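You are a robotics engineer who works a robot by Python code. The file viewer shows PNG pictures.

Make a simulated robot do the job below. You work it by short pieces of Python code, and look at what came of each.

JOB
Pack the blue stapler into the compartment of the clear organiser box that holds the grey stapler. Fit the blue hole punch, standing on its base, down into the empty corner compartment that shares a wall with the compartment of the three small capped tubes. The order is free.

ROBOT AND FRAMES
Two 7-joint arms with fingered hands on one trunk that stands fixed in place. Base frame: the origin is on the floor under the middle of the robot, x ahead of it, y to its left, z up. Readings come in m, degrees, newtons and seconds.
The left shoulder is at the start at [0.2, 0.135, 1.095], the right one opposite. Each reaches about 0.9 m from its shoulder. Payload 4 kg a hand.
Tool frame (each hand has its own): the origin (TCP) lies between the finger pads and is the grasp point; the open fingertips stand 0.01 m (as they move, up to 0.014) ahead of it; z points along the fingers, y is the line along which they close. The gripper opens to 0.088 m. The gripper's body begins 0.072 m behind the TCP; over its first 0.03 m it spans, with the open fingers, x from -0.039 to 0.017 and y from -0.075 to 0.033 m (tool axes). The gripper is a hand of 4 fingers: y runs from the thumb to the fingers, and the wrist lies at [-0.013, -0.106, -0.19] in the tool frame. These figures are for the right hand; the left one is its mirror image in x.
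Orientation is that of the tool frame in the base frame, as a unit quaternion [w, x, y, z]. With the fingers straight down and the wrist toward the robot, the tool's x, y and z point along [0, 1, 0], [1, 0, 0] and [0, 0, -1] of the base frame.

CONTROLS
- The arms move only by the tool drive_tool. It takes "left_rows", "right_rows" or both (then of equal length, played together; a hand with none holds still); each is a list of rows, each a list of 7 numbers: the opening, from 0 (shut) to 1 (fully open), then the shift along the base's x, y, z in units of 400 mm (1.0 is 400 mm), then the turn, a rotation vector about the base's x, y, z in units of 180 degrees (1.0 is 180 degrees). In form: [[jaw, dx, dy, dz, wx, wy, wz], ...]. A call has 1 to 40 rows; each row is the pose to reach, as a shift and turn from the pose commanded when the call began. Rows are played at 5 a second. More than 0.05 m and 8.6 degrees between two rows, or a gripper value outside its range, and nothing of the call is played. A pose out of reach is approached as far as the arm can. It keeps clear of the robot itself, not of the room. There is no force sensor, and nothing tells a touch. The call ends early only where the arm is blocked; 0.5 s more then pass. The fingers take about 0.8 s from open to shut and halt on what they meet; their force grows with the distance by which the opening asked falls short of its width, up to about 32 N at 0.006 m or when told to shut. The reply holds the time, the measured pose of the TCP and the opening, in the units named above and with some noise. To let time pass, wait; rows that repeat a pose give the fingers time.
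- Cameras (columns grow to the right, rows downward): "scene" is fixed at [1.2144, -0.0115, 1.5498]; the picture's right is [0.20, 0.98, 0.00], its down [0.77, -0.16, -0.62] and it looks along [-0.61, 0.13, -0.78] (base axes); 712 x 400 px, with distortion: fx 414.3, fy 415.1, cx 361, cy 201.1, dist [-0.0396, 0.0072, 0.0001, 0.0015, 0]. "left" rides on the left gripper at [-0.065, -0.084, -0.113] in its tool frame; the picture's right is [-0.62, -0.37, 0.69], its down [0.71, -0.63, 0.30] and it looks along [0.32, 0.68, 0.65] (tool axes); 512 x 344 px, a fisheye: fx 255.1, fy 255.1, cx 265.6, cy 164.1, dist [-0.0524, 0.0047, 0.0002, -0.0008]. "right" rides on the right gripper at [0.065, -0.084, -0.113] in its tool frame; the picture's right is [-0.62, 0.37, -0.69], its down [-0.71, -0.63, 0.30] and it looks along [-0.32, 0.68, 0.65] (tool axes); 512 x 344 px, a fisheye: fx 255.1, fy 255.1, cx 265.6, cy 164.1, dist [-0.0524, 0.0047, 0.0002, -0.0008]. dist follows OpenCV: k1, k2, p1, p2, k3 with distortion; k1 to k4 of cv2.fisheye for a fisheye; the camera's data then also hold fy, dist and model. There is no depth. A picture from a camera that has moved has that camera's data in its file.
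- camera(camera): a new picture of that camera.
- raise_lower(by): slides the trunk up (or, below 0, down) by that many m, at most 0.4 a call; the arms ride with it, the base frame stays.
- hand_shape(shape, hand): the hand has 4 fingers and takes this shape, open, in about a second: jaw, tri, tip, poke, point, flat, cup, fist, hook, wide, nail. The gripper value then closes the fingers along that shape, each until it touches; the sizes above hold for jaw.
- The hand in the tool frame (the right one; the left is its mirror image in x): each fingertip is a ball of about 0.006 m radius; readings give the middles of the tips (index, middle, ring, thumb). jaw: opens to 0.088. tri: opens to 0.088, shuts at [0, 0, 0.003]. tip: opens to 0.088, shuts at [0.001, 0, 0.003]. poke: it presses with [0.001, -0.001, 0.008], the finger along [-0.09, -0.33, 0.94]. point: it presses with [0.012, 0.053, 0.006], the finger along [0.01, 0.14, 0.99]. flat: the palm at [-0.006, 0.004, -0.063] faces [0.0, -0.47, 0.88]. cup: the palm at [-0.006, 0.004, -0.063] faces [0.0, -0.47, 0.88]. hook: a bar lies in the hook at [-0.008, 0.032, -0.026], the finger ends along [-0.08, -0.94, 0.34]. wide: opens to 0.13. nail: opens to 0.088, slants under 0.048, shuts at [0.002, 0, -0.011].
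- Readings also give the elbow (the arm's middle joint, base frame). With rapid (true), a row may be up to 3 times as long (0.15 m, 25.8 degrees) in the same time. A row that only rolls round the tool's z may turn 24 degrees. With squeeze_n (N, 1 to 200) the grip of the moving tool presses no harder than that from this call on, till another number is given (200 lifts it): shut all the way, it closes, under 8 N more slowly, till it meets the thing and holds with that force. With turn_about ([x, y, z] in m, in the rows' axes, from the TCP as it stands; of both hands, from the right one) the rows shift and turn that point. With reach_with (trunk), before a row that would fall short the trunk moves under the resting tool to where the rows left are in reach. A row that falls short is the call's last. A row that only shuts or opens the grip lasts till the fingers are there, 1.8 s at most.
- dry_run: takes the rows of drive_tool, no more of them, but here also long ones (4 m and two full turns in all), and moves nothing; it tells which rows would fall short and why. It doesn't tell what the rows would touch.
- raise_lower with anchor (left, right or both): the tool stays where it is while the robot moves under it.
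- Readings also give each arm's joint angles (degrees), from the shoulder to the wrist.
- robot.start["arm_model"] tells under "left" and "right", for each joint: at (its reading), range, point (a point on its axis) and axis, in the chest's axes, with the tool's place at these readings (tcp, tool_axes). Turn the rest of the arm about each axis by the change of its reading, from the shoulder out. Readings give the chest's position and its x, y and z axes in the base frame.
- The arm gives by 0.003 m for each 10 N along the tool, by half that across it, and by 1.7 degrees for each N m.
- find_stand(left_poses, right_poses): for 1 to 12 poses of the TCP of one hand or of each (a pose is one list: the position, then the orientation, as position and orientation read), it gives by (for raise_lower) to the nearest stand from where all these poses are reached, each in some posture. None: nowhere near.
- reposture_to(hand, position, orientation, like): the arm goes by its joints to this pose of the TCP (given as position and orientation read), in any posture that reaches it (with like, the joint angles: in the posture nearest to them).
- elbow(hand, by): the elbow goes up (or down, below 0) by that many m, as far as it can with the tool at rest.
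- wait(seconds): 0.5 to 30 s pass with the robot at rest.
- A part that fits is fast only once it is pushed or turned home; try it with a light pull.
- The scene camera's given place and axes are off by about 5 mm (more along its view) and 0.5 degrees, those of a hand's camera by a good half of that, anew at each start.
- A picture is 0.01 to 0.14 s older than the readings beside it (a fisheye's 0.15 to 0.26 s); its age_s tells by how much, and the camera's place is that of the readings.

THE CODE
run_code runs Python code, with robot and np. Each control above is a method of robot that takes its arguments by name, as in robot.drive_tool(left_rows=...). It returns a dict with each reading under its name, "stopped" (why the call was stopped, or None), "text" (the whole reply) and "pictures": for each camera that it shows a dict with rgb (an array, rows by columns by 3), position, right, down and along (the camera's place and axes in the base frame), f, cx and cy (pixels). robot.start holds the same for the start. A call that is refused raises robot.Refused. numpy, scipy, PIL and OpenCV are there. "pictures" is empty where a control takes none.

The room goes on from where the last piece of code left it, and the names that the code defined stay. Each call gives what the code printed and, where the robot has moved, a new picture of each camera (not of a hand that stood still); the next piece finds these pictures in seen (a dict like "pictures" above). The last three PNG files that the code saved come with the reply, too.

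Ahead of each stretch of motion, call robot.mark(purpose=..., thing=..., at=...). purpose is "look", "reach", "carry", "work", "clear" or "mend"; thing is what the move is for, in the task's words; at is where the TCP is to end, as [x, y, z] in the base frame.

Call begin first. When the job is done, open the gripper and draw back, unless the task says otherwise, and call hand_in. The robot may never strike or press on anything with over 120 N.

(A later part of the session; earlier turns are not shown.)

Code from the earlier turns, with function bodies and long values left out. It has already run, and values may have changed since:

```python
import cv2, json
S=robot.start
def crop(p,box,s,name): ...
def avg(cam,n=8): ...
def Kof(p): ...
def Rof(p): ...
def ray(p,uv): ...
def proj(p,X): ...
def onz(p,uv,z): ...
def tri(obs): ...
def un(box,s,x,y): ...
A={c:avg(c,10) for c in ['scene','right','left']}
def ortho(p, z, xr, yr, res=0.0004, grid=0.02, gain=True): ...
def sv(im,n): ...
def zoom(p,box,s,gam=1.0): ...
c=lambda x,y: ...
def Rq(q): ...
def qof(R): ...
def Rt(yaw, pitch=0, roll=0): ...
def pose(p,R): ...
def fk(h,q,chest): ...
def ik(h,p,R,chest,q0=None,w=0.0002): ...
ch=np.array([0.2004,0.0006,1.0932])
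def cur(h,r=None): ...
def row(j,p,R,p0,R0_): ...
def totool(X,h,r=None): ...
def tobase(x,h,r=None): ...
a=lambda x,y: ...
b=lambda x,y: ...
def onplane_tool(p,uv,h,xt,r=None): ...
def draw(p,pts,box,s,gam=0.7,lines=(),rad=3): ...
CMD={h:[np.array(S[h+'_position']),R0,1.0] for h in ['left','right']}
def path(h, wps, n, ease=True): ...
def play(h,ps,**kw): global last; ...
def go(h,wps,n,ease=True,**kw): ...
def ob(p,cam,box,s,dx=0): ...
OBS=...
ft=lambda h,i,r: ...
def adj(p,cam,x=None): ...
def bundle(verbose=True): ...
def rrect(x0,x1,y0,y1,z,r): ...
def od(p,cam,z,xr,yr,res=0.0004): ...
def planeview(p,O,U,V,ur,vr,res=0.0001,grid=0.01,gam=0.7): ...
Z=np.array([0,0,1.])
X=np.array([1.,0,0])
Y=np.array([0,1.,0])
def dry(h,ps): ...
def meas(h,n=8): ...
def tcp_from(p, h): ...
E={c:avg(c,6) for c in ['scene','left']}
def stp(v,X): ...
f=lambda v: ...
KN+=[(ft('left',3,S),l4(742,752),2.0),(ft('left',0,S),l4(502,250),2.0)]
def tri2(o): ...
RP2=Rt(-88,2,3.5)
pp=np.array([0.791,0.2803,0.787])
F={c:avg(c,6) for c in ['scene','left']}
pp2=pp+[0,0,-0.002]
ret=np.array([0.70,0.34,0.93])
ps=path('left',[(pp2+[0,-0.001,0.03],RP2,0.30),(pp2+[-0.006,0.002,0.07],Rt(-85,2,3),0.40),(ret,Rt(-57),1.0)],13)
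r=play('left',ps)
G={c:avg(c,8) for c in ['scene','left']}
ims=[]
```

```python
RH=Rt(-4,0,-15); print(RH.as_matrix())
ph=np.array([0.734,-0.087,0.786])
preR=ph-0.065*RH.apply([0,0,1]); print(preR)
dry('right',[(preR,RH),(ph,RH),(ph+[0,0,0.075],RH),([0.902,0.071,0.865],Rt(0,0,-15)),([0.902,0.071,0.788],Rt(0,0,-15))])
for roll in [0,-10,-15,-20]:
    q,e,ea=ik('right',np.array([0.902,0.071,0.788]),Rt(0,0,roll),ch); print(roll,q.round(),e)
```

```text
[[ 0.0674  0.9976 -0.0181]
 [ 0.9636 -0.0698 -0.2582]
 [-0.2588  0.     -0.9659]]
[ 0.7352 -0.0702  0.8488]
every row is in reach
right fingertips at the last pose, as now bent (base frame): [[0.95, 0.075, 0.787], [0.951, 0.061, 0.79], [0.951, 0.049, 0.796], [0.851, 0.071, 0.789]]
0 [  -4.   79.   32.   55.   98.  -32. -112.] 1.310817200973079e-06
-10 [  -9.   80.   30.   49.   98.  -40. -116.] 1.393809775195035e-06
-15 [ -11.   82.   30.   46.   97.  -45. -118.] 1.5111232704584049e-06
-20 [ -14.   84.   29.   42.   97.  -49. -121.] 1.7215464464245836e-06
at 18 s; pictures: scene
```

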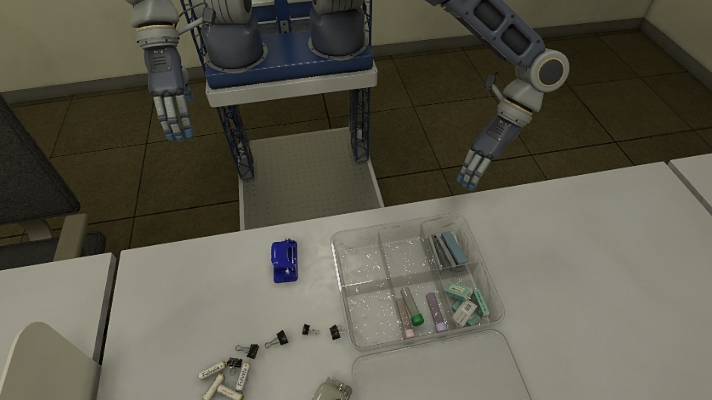

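```python
RH=Rt(-4,0,-12)
preR=np.array([0.733,-0.083,0.84])
robot.mark(purpose='reach',thing='blue hole punch',at=[0.734,-0.087,0.786])
r=go('right',[(preR,RH,0.9)],11)
H={c:avg(c,8) for c in ['scene','right','left']}; rH=r
sv(zoom(H['right'],(80,110,300,330),5,0.55),'a.png')
sv(zoom(H['scene'],(245,190,335,295),10,0.6),'b.png')
```

```text
stopped None t 21.1 pos [ 0.7322 -0.0834  0.8432] err [-0.0008 -0.0004  0.0032] ang [-0.19 -0.1  -0.15] w 0.0803
 tips [[0.0047, 0.0464, 0.0035], [-0.0092, 0.0459, 0.0031], [-0.0231, 0.046, 0.0002], [0.0, -0.0455, 0.0018]] q [-9.6, 46.3, 2.2, 112.6, 56.5, -24.2, -49.6] chest [0.2011, 0.0003, 1.0942]
at 21 s; pictures: scene, right, a.png, b.png
```

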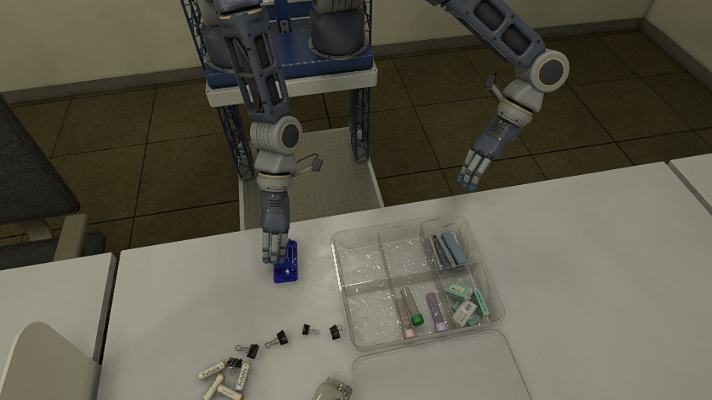

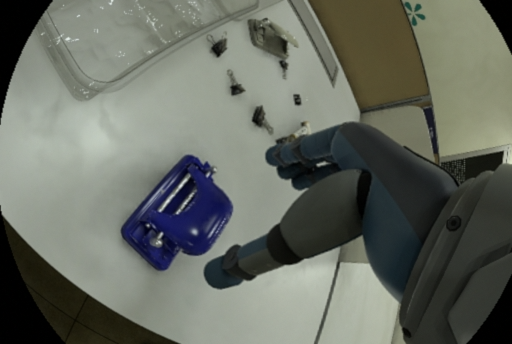

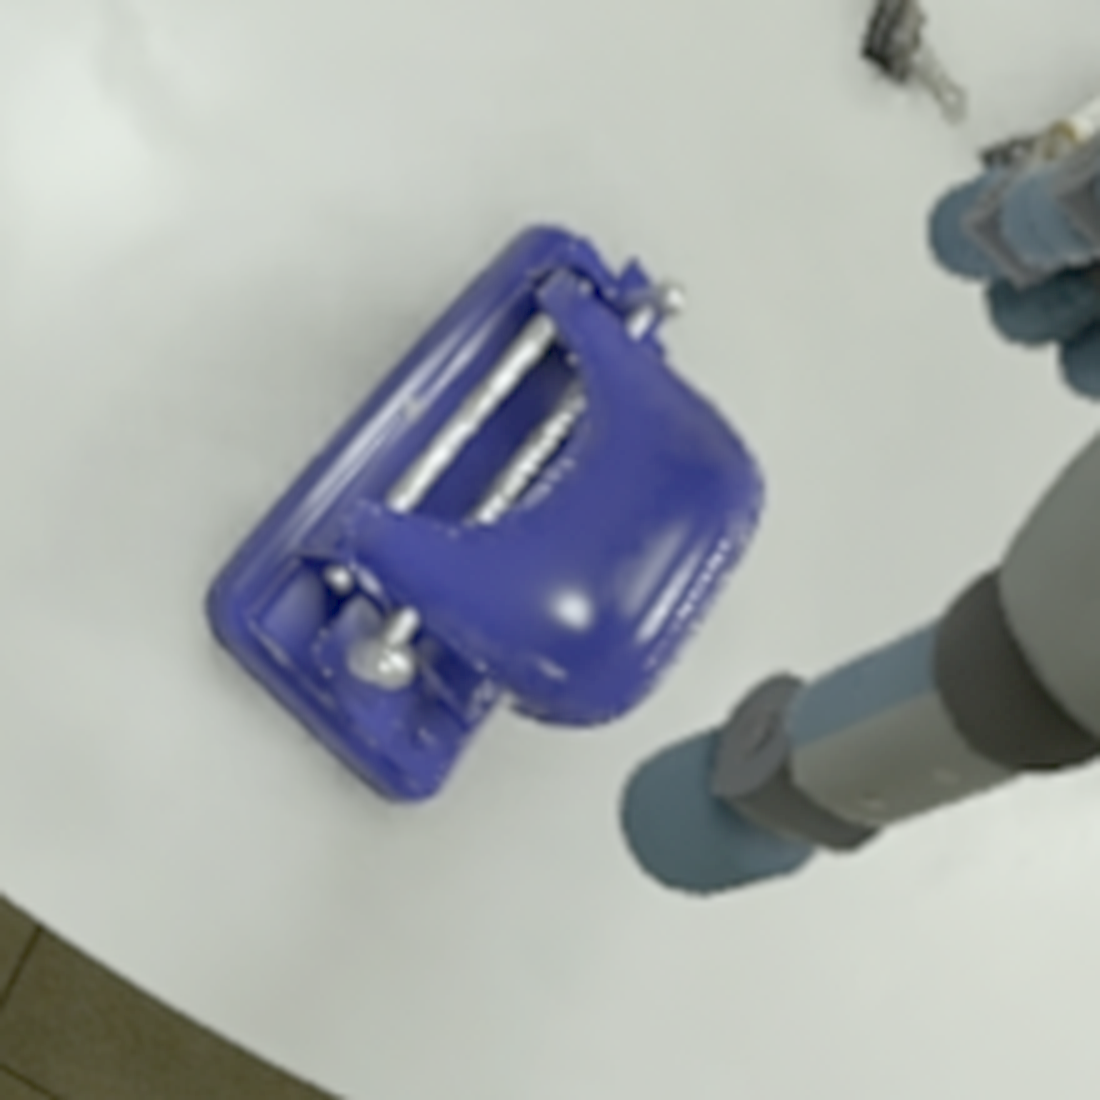

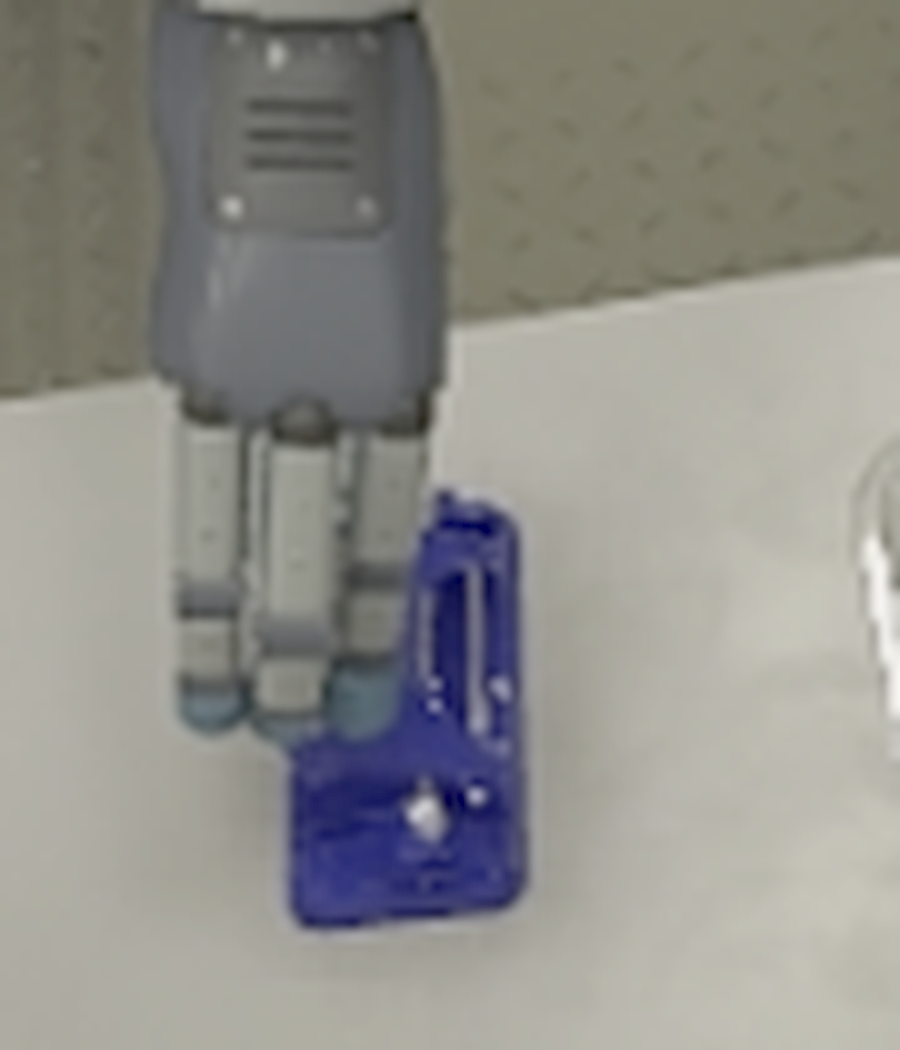

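```python
rH5=ob(H['right'],'right',(80,110),5); rH1=ob(H['right'],'right',(0,0),1)
s12=ob(A['scene'],'scene',(260,232),12); r12=ob(A['right'],'right',(102,113),12,600); l12=ob(A['left'],'left',(432,0),12,1296)
g16=ob(G['left'],'left',(292,0),16); e16=ob(E['left'],'left',(235,15),16,896); g4=ob(G['left'],'left',(200,0),4)
OBS['p_farpin']=[rH5(672,298),s12(328,465),r12(1152,100),l12(1415,45),g16(88,405),e16(1015,632)]
OBS['p_nearpin']=[rH5(385,668),s12(328,80),r12(775,355),g16(612,150),e16(1435,100)]
OBS['p_rod_near']=[rH5(398,503),s12(388,178),r12(842,248),g16(535,300),e16(1425,290)]
OBS['p_rod_far']=[rH5(550,322),s12(392,378),r12(1020,130),g16(243,432)]
sv(zoom(H['right'],(190,10,320,145),8,0.7),'c.png')
def cen(p,uv,rad=7,thr=70):
    x,y=map(int,np.round(uv)); g=p['rgb'][y-rad:y+rad+1,x-rad:x+rad+1].mean(2); w=np.clip(thr-g,0,None); yy,xx=np.mgrid[-rad:rad+1,-rad:rad+1]
    return np.array([x+(w*xx).sum()/w.sum(),y+(w*yy).sum()/w.sum()])
for k,uv in [('clip',(220,47)),('clip2',(236,89))]:
    u=cen(H['right'],uv,9,110); print(u); OBS[k].append((H['right'],'right',u))
KN+=[(ft('right',3,S),b_:=ob(A['right'],'right',(180,90),4)(145,762),2.0)]
PT=bundle()
print(H['right']['position'],tobase([0.065,-0.084,-0.113],'right',rH))
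```

```text
[217.9937  47.8295]
[235.6428  88.9999]
scene [ 4.0566 -0.6971 -1.4402] [0.1946 0.0789 0.4719]
left [-2.9238  1.6904 -3.5304] [ 0.2962 -0.1922  0.2614]
right [-1.0187 -2.8161 -6.4997] [-0.0736  0.0308  0.2683]
st_top_rear_far [0.6646 0.1703 0.7776] [(1.0, 0.8), (0.0, 0.3), (-0.1, 0.4), (-0.2, 0.6), (-0.9, -0.5)]
st_top_rear_near [0.6474 0.1747 0.776 ] [(0.5, -0.1), (-0.4, 0.2), (-0.0, 0.3), (-0.7, -0.1), (-0.4, 0.1)]
st_top_front_far [0.6864 0.2534 0.7897] [(-0.5, -0.0), (-0.1, 0.4), (-0.2, -0.2)]
st_top_front_near [0.6674 0.2586 0.7887] [(-0.3, 0.2), (-0.5, -0.0)]
st_bot_rear_near [0.6468 0.1752 0.7547] [(0.6, -0.2), (-0.0, -0.3), (0.2, -0.0), (-0.3, 0.3)]
st_bot_front_near [0.6666 0.2628 0.7576] [(0.2, 0.3), (-0.5, -0.6)]
st_bot_rear_far [0.6667 0.1713 0.7543] [(0.2, 0.2), (0.2, -0.2)]
green [0.9265 0.1649 0.7734] [(0.7, -0.3), (0.7, -0.4), (0.1, -0.3), (0.8, 0.0)]
pink [0.9496 0.1416 0.7711] [(-0.2, 0.1), (-0.2, -0.6), (0.0, -0.2), (0.2, 0.1)]
purple [0.9493 0.2048 0.7725] [(0.1, -0.2), (0.3, -0.4), (-0.3, -0.0), (0.6, -0.0)]
clip [0.9129 0.0038 0.7565] [(0.2, -0.2), (-0.1, 0.5), (-0.1, 0.4), (1.4, 0.2), (1.0, -0.6)]
clip2 [ 0.8962 -0.0517  0.7559] [(0.1, -0.1), (-0.2, 0.1), (-0.5, 0.5), (0.3, 0.2)]
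div1far [0.963  0.1297 0.8105] [(0.3, -1.7), (0.4, -0.0), (0.5, 0.1)]
div2far [0.9671 0.2263 0.8069] [(0.3, 0.3), (0.1, 0.3), (-0.3, -0.8), (0.1, 0.2)]
spot [1.0952 0.1699 0.7552] [(-0.3, -0.0), (0.4, -0.3), (0.3, 0.1), (-0.4, 0.3)]
greypin [0.75   0.2545 0.7751] [(0.2, 0.7), (-0.9, 0.2), (0.3, 0.7), (-0.5, -0.5)]
st_pin [0.6508 0.182  0.7675] [(0.2, -0.2), (-0.1, 0.1)]
p_farpin [ 0.7736 -0.0741  0.7836] [(-0.3, -0.2), (-0.1, -0.3), (0.2, 0.2), (0.1, -0.1), (0.9, -0.6), (-1.1, 0.8)]
p_nearpin [ 0.6924 -0.067   0.7827] [(0.1, -0.9), (-0.1, -0.6), (-0.4, 2.0), (0.7, -0.9), (-0.3, 0.3)]
p_rod_near [ 0.7144 -0.0578  0.7759] [(-0.3, 0.1), (0.4, 0.6), (-1.7, 1.3), (-0.8, -0.9), (-2.3, 0.7)]
p_rod_far [ 0.7564 -0.0617  0.7762] [(-0.0, 0.0), (0.1, 0.6), (-0.0, -0.3), (0.4, -0.8)]
kn [-0.9733 -0.9904]
kn [0.2846 0.2093]
kn [ 0.561 -0.085]
kn [ 1.6227 -5.1864]
kn [ 3.0104 -0.3184]
kn [0.3807 1.2383]
[0.6547 0.0089 0.9389] [0.6545 0.0098 0.9398]
at 21 s; pictures: c.png
```

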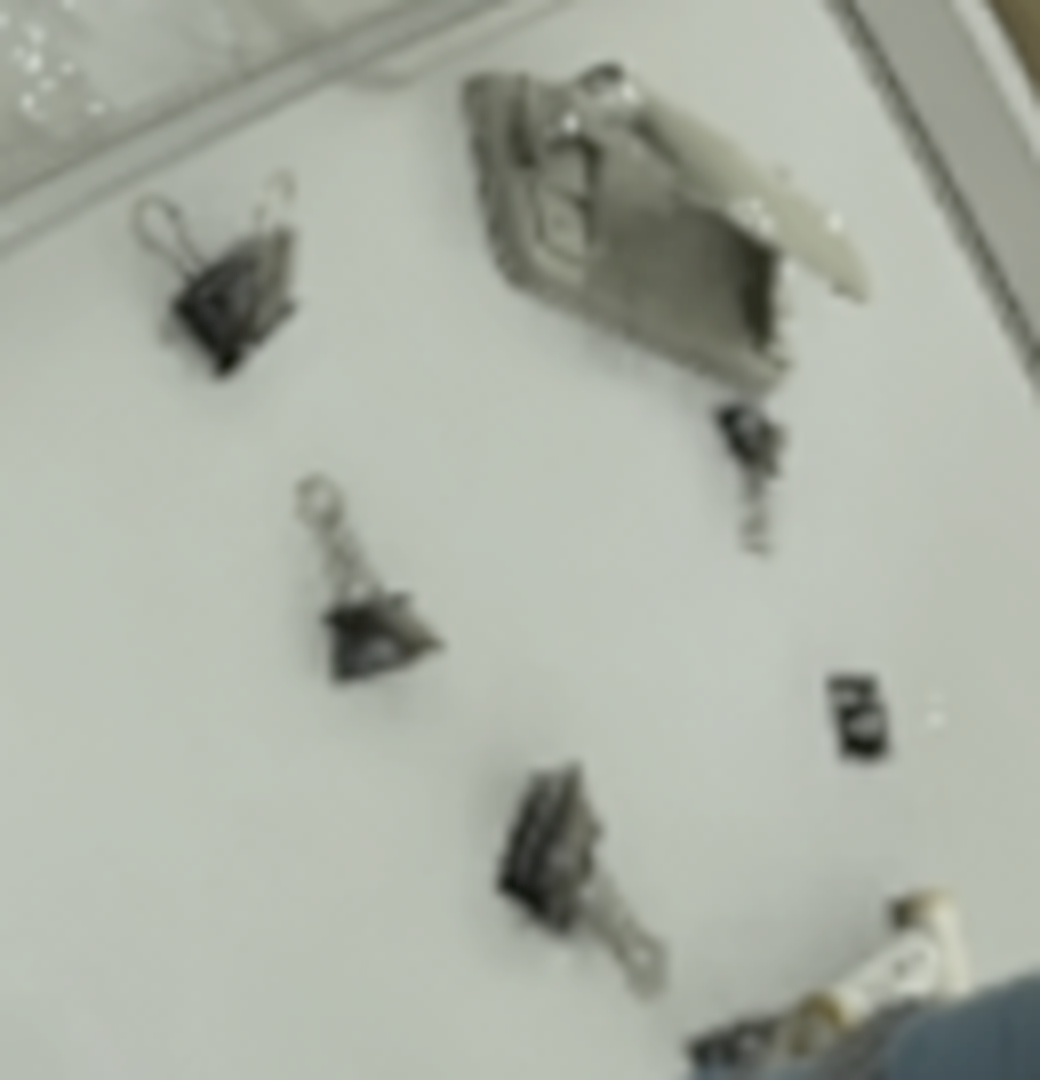

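```python
Pc=(PT['p_farpin']+PT['p_nearpin'])/2; Up=PT['p_farpin']-PT['p_nearpin']; Up[2]=0; Up/=np.linalg.norm(Up); Wp=np.array([Up[1],-Up[0],0]); Pc[2]=0
print(Pc,Up,Wp)
views=[(A['scene'],'scene'),(A['right'],'right'),(A['left'],'left'),(G['left'],'left'),(E['left'],'left'),(H['right'],'right')]
us=np.arange(-0.055,0.0551,0.001); ws=np.arange(-0.03,0.045,0.001); zs=np.arange(0.752,0.81,0.001)
UU,WW,ZZ=np.meshgrid(us,ws,zs,indexing='ij'); Pv=Pc+UU.reshape(-1,1)*Up+WW.reshape(-1,1)*Wp+ZZ.reshape(-1,1)*Z
occ=np.ones(len(Pv),bool)
from scipy import ndimage as ndi
for i,(p,c) in enumerate(views):
    if i==4: continue
    q=adj(p,c); im=p['rgb'].astype(float); g=im[...,1]
    m=((im[...,2]-g)>12)&(g<110)
    uv=proj(q,Pv); x0,y0=np.floor(uv.min(0)).astype(int); 
    lab,n=ndi.label(ndi.binary_closing(m,iterations=1)); cu=np.round(proj(q,Pc+[0,0,0.775]+0.015*Wp)).astype(int)
    mm=ndi.binary_fill_holes(lab==lab[cu[1],cu[0]]) if lab[cu[1],cu[0]] else m
    ins=ndi.map_coordinates(mm.astype(float),[uv[:,1],uv[:,0]],order=1,cval=1)>0.35
    ins|=(uv[:,1]<1)
    occ&=ins
occ=occ.reshape(UU.shape)
def show(M,xl,yl,s=9):
    im=np.ascontiguousarray(np.repeat(np.repeat(np.dstack([M]*3)[::-1],s,0),s,1).astype(np.uint8))
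    for i,x in enumerate(xl):
        if round(x*1000)%10==0:
            cv2.putText(im,'%d'%round(x*1000),(i*s-8,12),0,0.45,(255,0,0),1)
            for j,y in enumerate(yl[::-1]):
                if round(y*1000)%10==0: cv2.circle(im,(i*s+s//2,j*s+s//2),2,(255,0,0),-1); cv2.putText(im,'%d'%round(y*1000),(0,j*s+8),0,0.45,(255,0,0),1)
    return im
side=occ[np.abs(us)<0.02].any(0).T*200+30
wid=occ.sum(0).T; 
top=(occ[:,:,zs>0.7865].any(2).T*100+occ[:,:,zs>0.7935].any(2).T*100+occ[:,:,(zs>0.755)&(zs<0.758)].all(2).T*50)
i1=show(side,ws,zs); i2=show(top,us,ws)
sv(np.vstack([np.pad(i1,((0,0),(0,i2.shape[1]-i1.shape[1]),(0,0))),i2]),'a.png')
rH3=adj(H['right'],'right')
i1=planeview(rH3,Pc-0.029*Up,Wp,Z,(-0.03,0.045),(0.748,0.81),gam=0.5)
i2=planeview(adj(A['scene'],'scene'),Pc+0.029*Up,Wp,Z,(-0.03,0.045),(0.748,0.81),gam=0.45)
i3=planeview(adj(A['right'],'right'),Pc-0.029*Up,Wp,Z,(-0.03,0.045),(0.748,0.81),gam=0.5)
i4=planeview(adj(A['left'],'left'),Pc-0.029*Up,Wp,Z,(-0.03,0.045),(0.748,0.81),gam=0.5)
sv(np.vstack([np.hstack([i1,i2]),np.hstack([i3,i4])]),'b.png')
```

```text
[ 0.733  -0.0705  0.    ] [ 0.9962 -0.0872  0.    ] [-0.0872 -0.9962  0.    ]
at 21 s; pictures: a.png, b.png
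```

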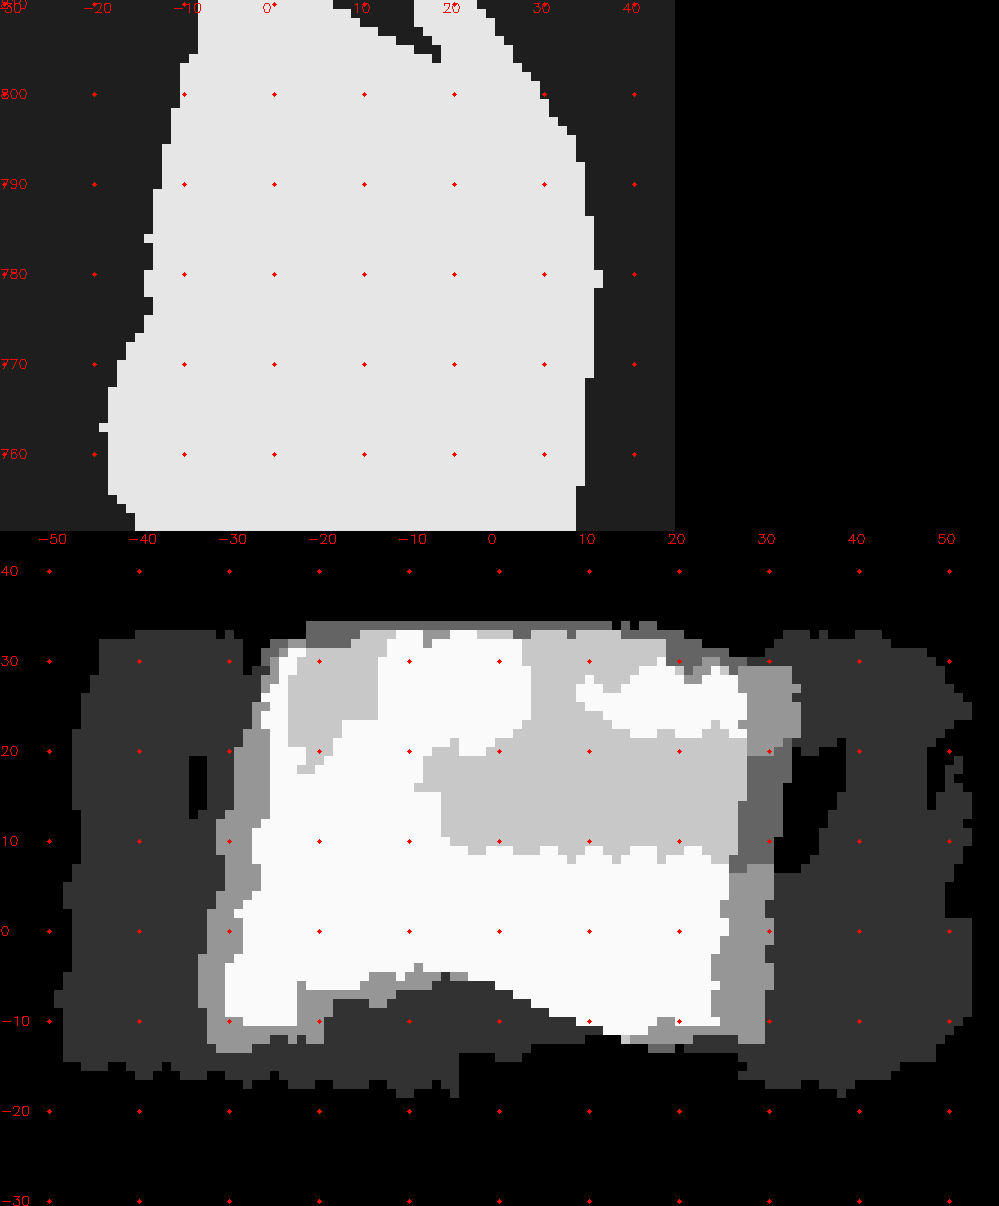

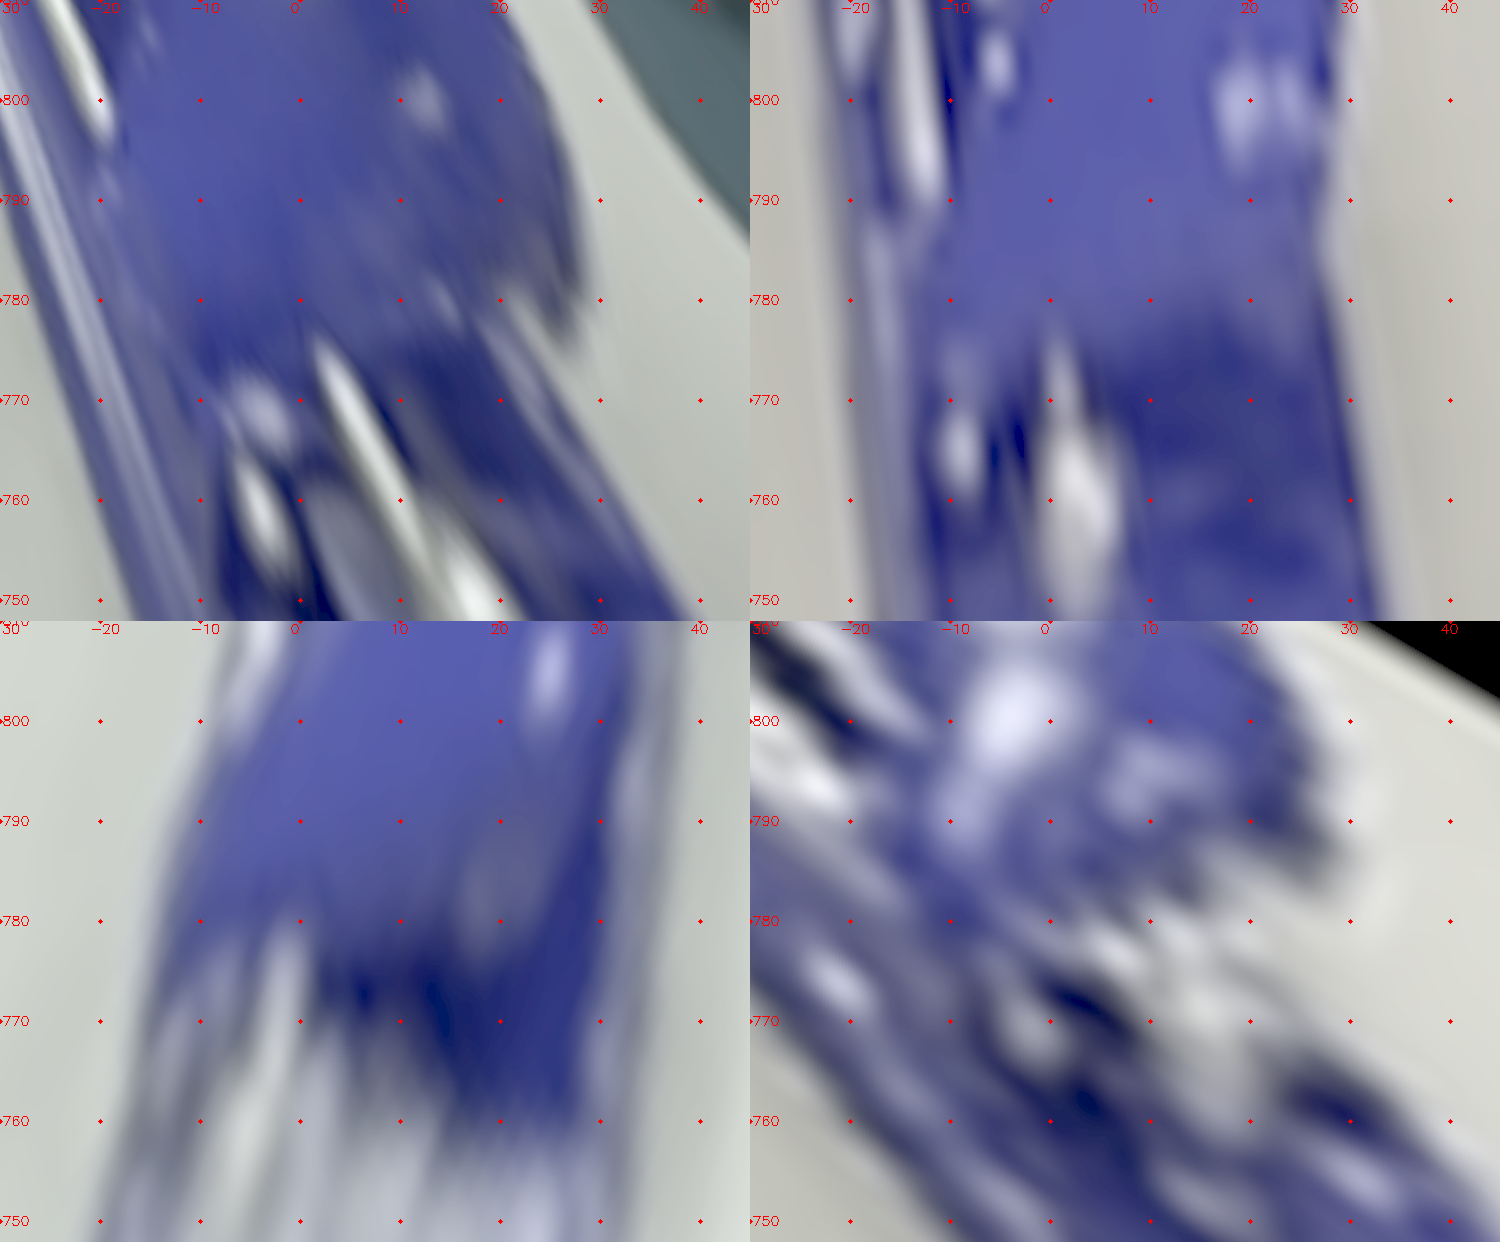

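```python
ims=[planeview(adj(p,'left'),Pc+0.015*Wp,Up,Z,(-0.055,0.055),(0.755,0.812),0.000125,gam=0.55) for p in [E['left'],G['left'],F['left'],A['left']]]
sv(np.vstack([np.hstack(ims[:2]),np.hstack(ims[2:])]),'a.png')
ims=[]
for z in [0.782,0.788]:
    ims.append(np.hstack([planeview(adj(p,c),Pc+z*Z,Wp,Up,(-0.025,0.045),(-0.05,0.05),0.00016,gam=0.5) for p,c in [(A['scene'],'scene'),(A['right'],'right'),(H['right'],'right'),(A['left'],'left')]]))
sv(np.vstack(ims),'b.png')
```

```text
at 21 s; pictures: a.png, b.png
```

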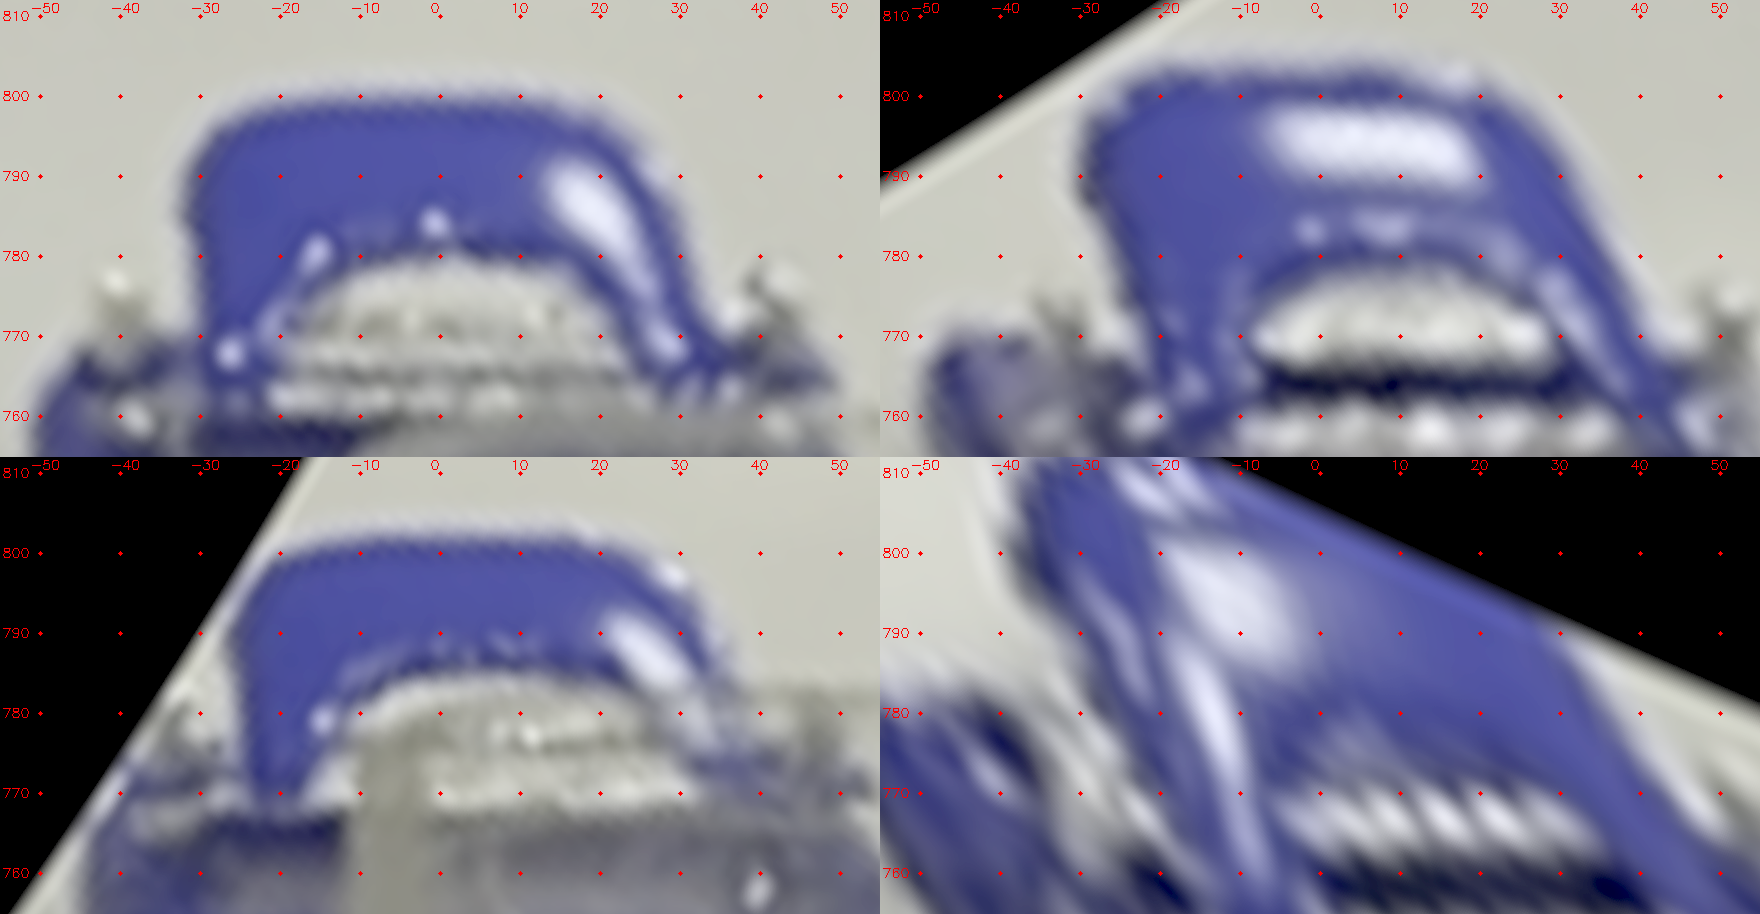

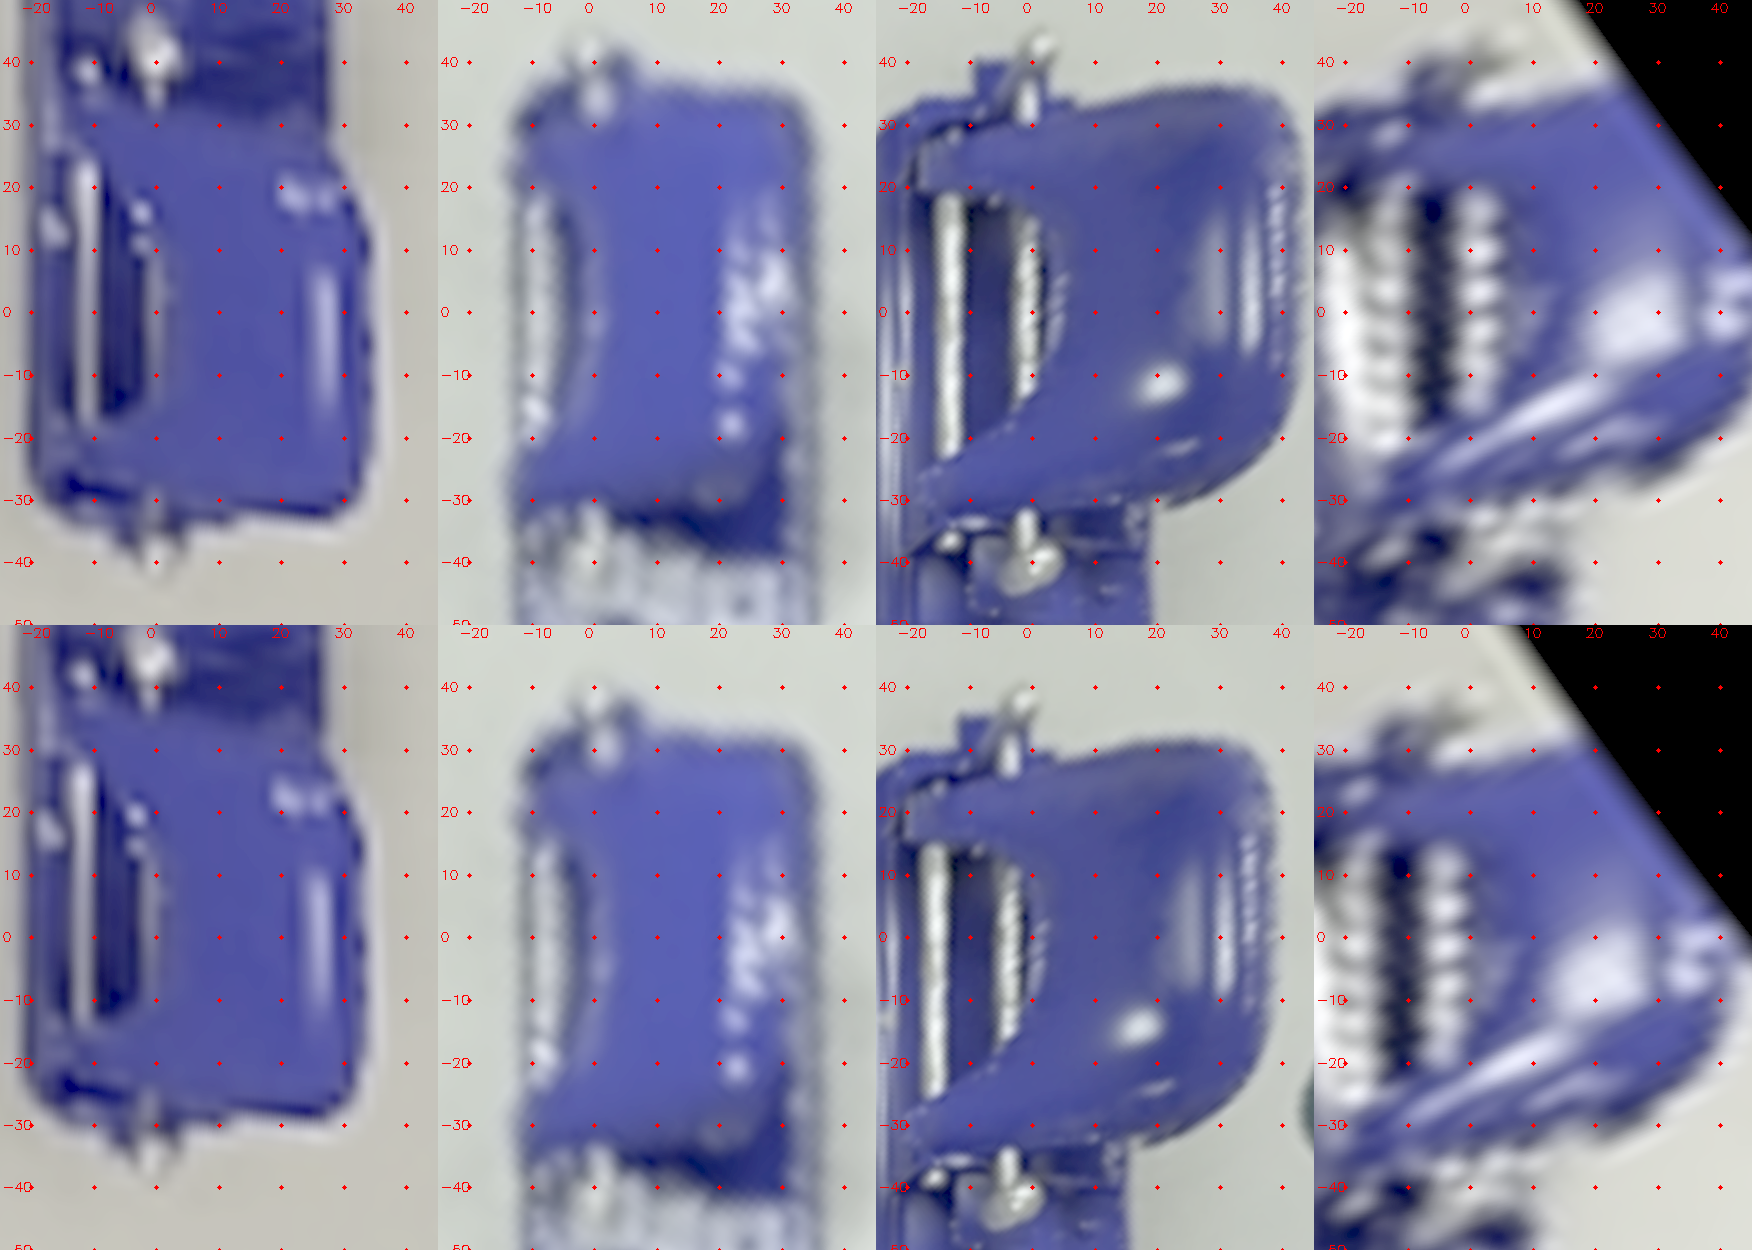

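```python
r=robot.hand_shape(shape='tri',hand='right'); last=r; print(r['text'])
CMD['right'][2]=1.0
I={c:avg(c,6) for c in ['scene','right']}; rI=r
print(I['right']['position'])
sv(zoom(I['right'],(110,100,400,330),4,0.55),'a.png')
sv(zoom(I['scene'],(245,190,335,295),10,0.6),'b.png')
```

```text
clock: 22.0
left_position: [0.7002, 0.3395, 0.9289]
left_orientation: [-0.001, 0.959, 0.282, 0.0]
left_width: 0.0879
left_shape: jaw
left_fingertips: [[-0.0052, 0.0507, 0.0016], [0.009, 0.05, 0.0041], [0.0227, 0.0508, -0.0002], [-0.0012, -0.0503, 0.0012]]
left_joint angles: [7.0, 54.7, -43.3, 87.7, 75.0, 78.2, -133.9]
left_elbow: [0.506, 0.2005, 1.2805]
right_position: [0.7321, -0.0834, 0.8429]
right_orientation: [0.072, 0.728, 0.677, -0.077]
right_width: 0.0824
right_shape: tri
right_fingertips: [[0.0079, 0.0466, 0.0031], [-0.007, 0.0503, 0.0031], [-0.0205, -0.0057, -0.0422], [0.0005, -0.0486, 0.0012]]
right_joint angles: [-9.6, 46.4, 2.2, 112.6, 56.5, -24.2, -49.6]
right_elbow: [0.4818, -0.0841, 1.3181]
trunk travel left (down, up): [-0.55, 0.22]
chest position: [0.2011, 0.0003, 1.0942]
chest axes: [[1.0, 0.0, -0.0018], [0.0, 1.0, -0.0003], [0.0018, 0.0003, 1.0]]
[0.6546 0.0089 0.9386]
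at 22 s; pictures: scene, a.png, b.png
```

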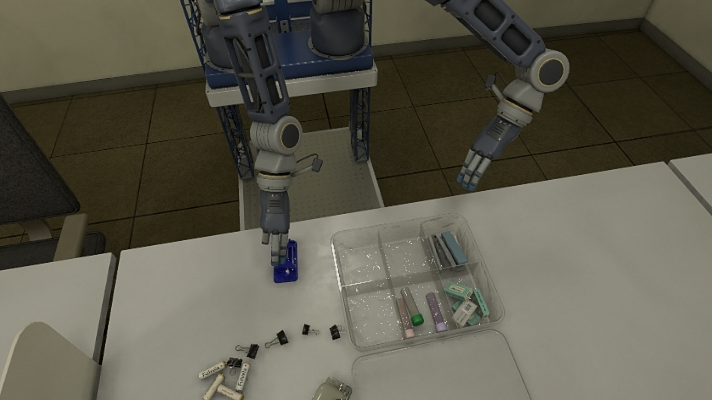

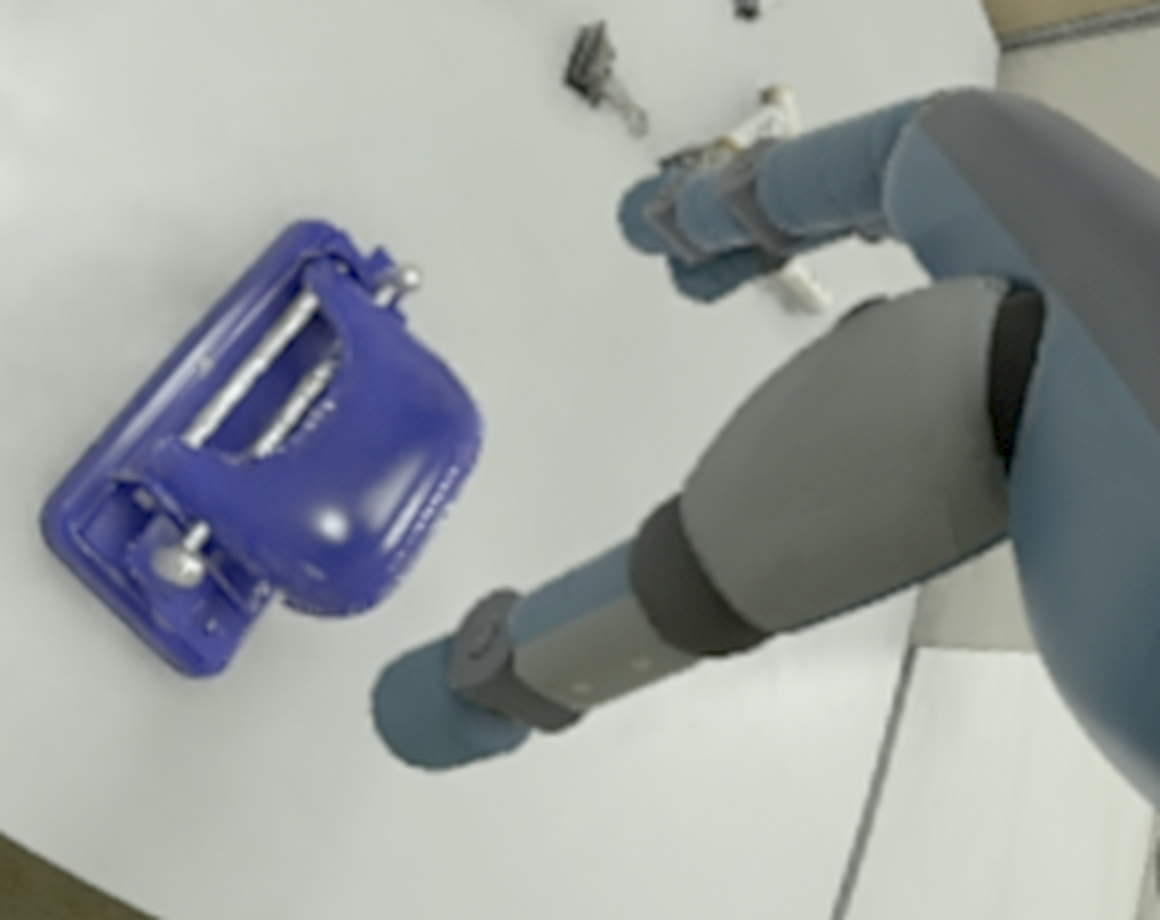

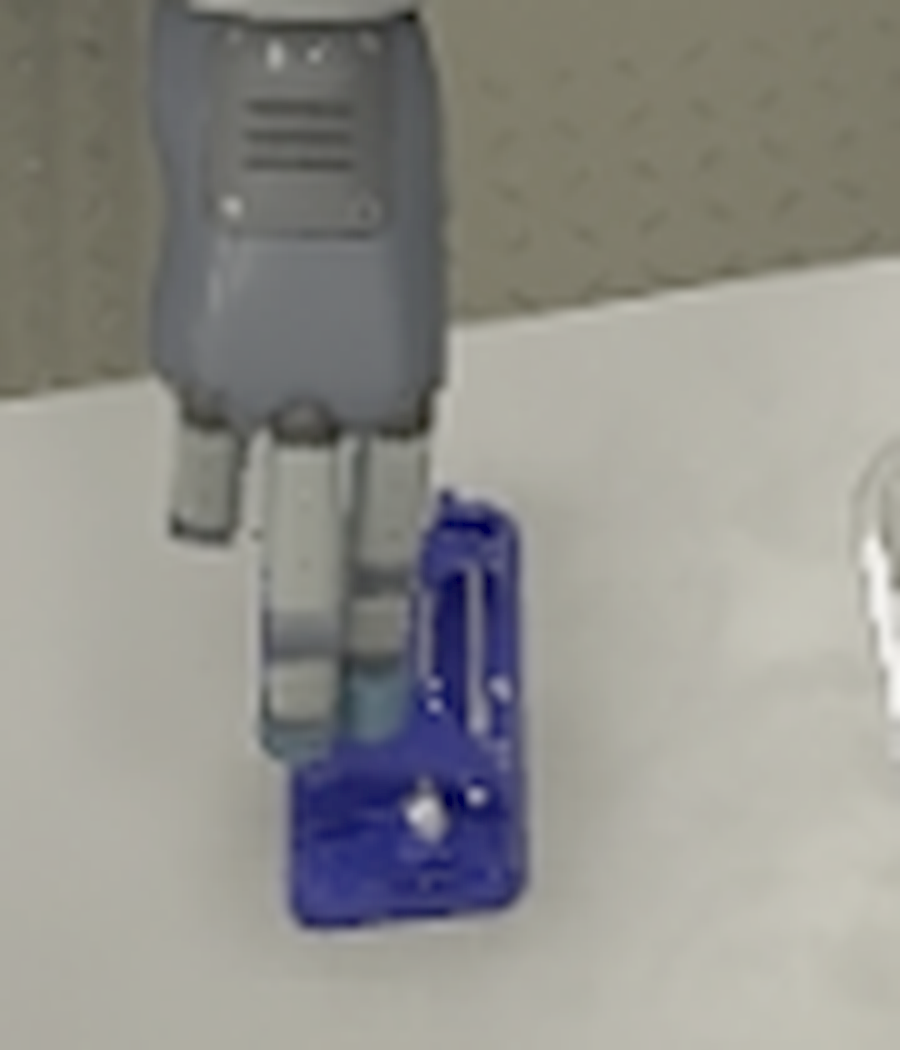

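```python
off=np.mean([I['right']['position'],H['right']['position']],0)-tobase([0.065,-0.084,-0.113],'right',rI); print(off)
T=tobase(rI['right_fingertips'],'right',rI)+off; print(T)
RH2=Rt(-5,0,-7); ph=Pc+0.020*Wp+[0,0,0.782]; print(ph)
Tg=RH2.apply([[0.008,0.037,0.003],[-0.007,0.036,0.003],[0.0005,-0.037,0.002]])+ph
sv(np.hstack([draw(adj(I['scene'],'scene'),T,(255,225,310,290),14,0.6),draw(adj(A['scene'],'scene'),Tg,(255,225,310,290),14,0.6)]),'a.png')
sv(draw(adj(I['right'],'right'),np.vstack([T,Tg]),(110,100,400,330),4,0.55),'b.png')
```

```text
[ 0.0001 -0.0008 -0.001 ]
[[ 0.7792 -0.0805  0.8373]
 [ 0.7818 -0.0953  0.8404]
 [ 0.7256 -0.095   0.8875]
 [ 0.6837 -0.0805  0.8406]]
[ 0.7312 -0.0904  0.782 ]
at 22 s; pictures: a.png, b.png
```

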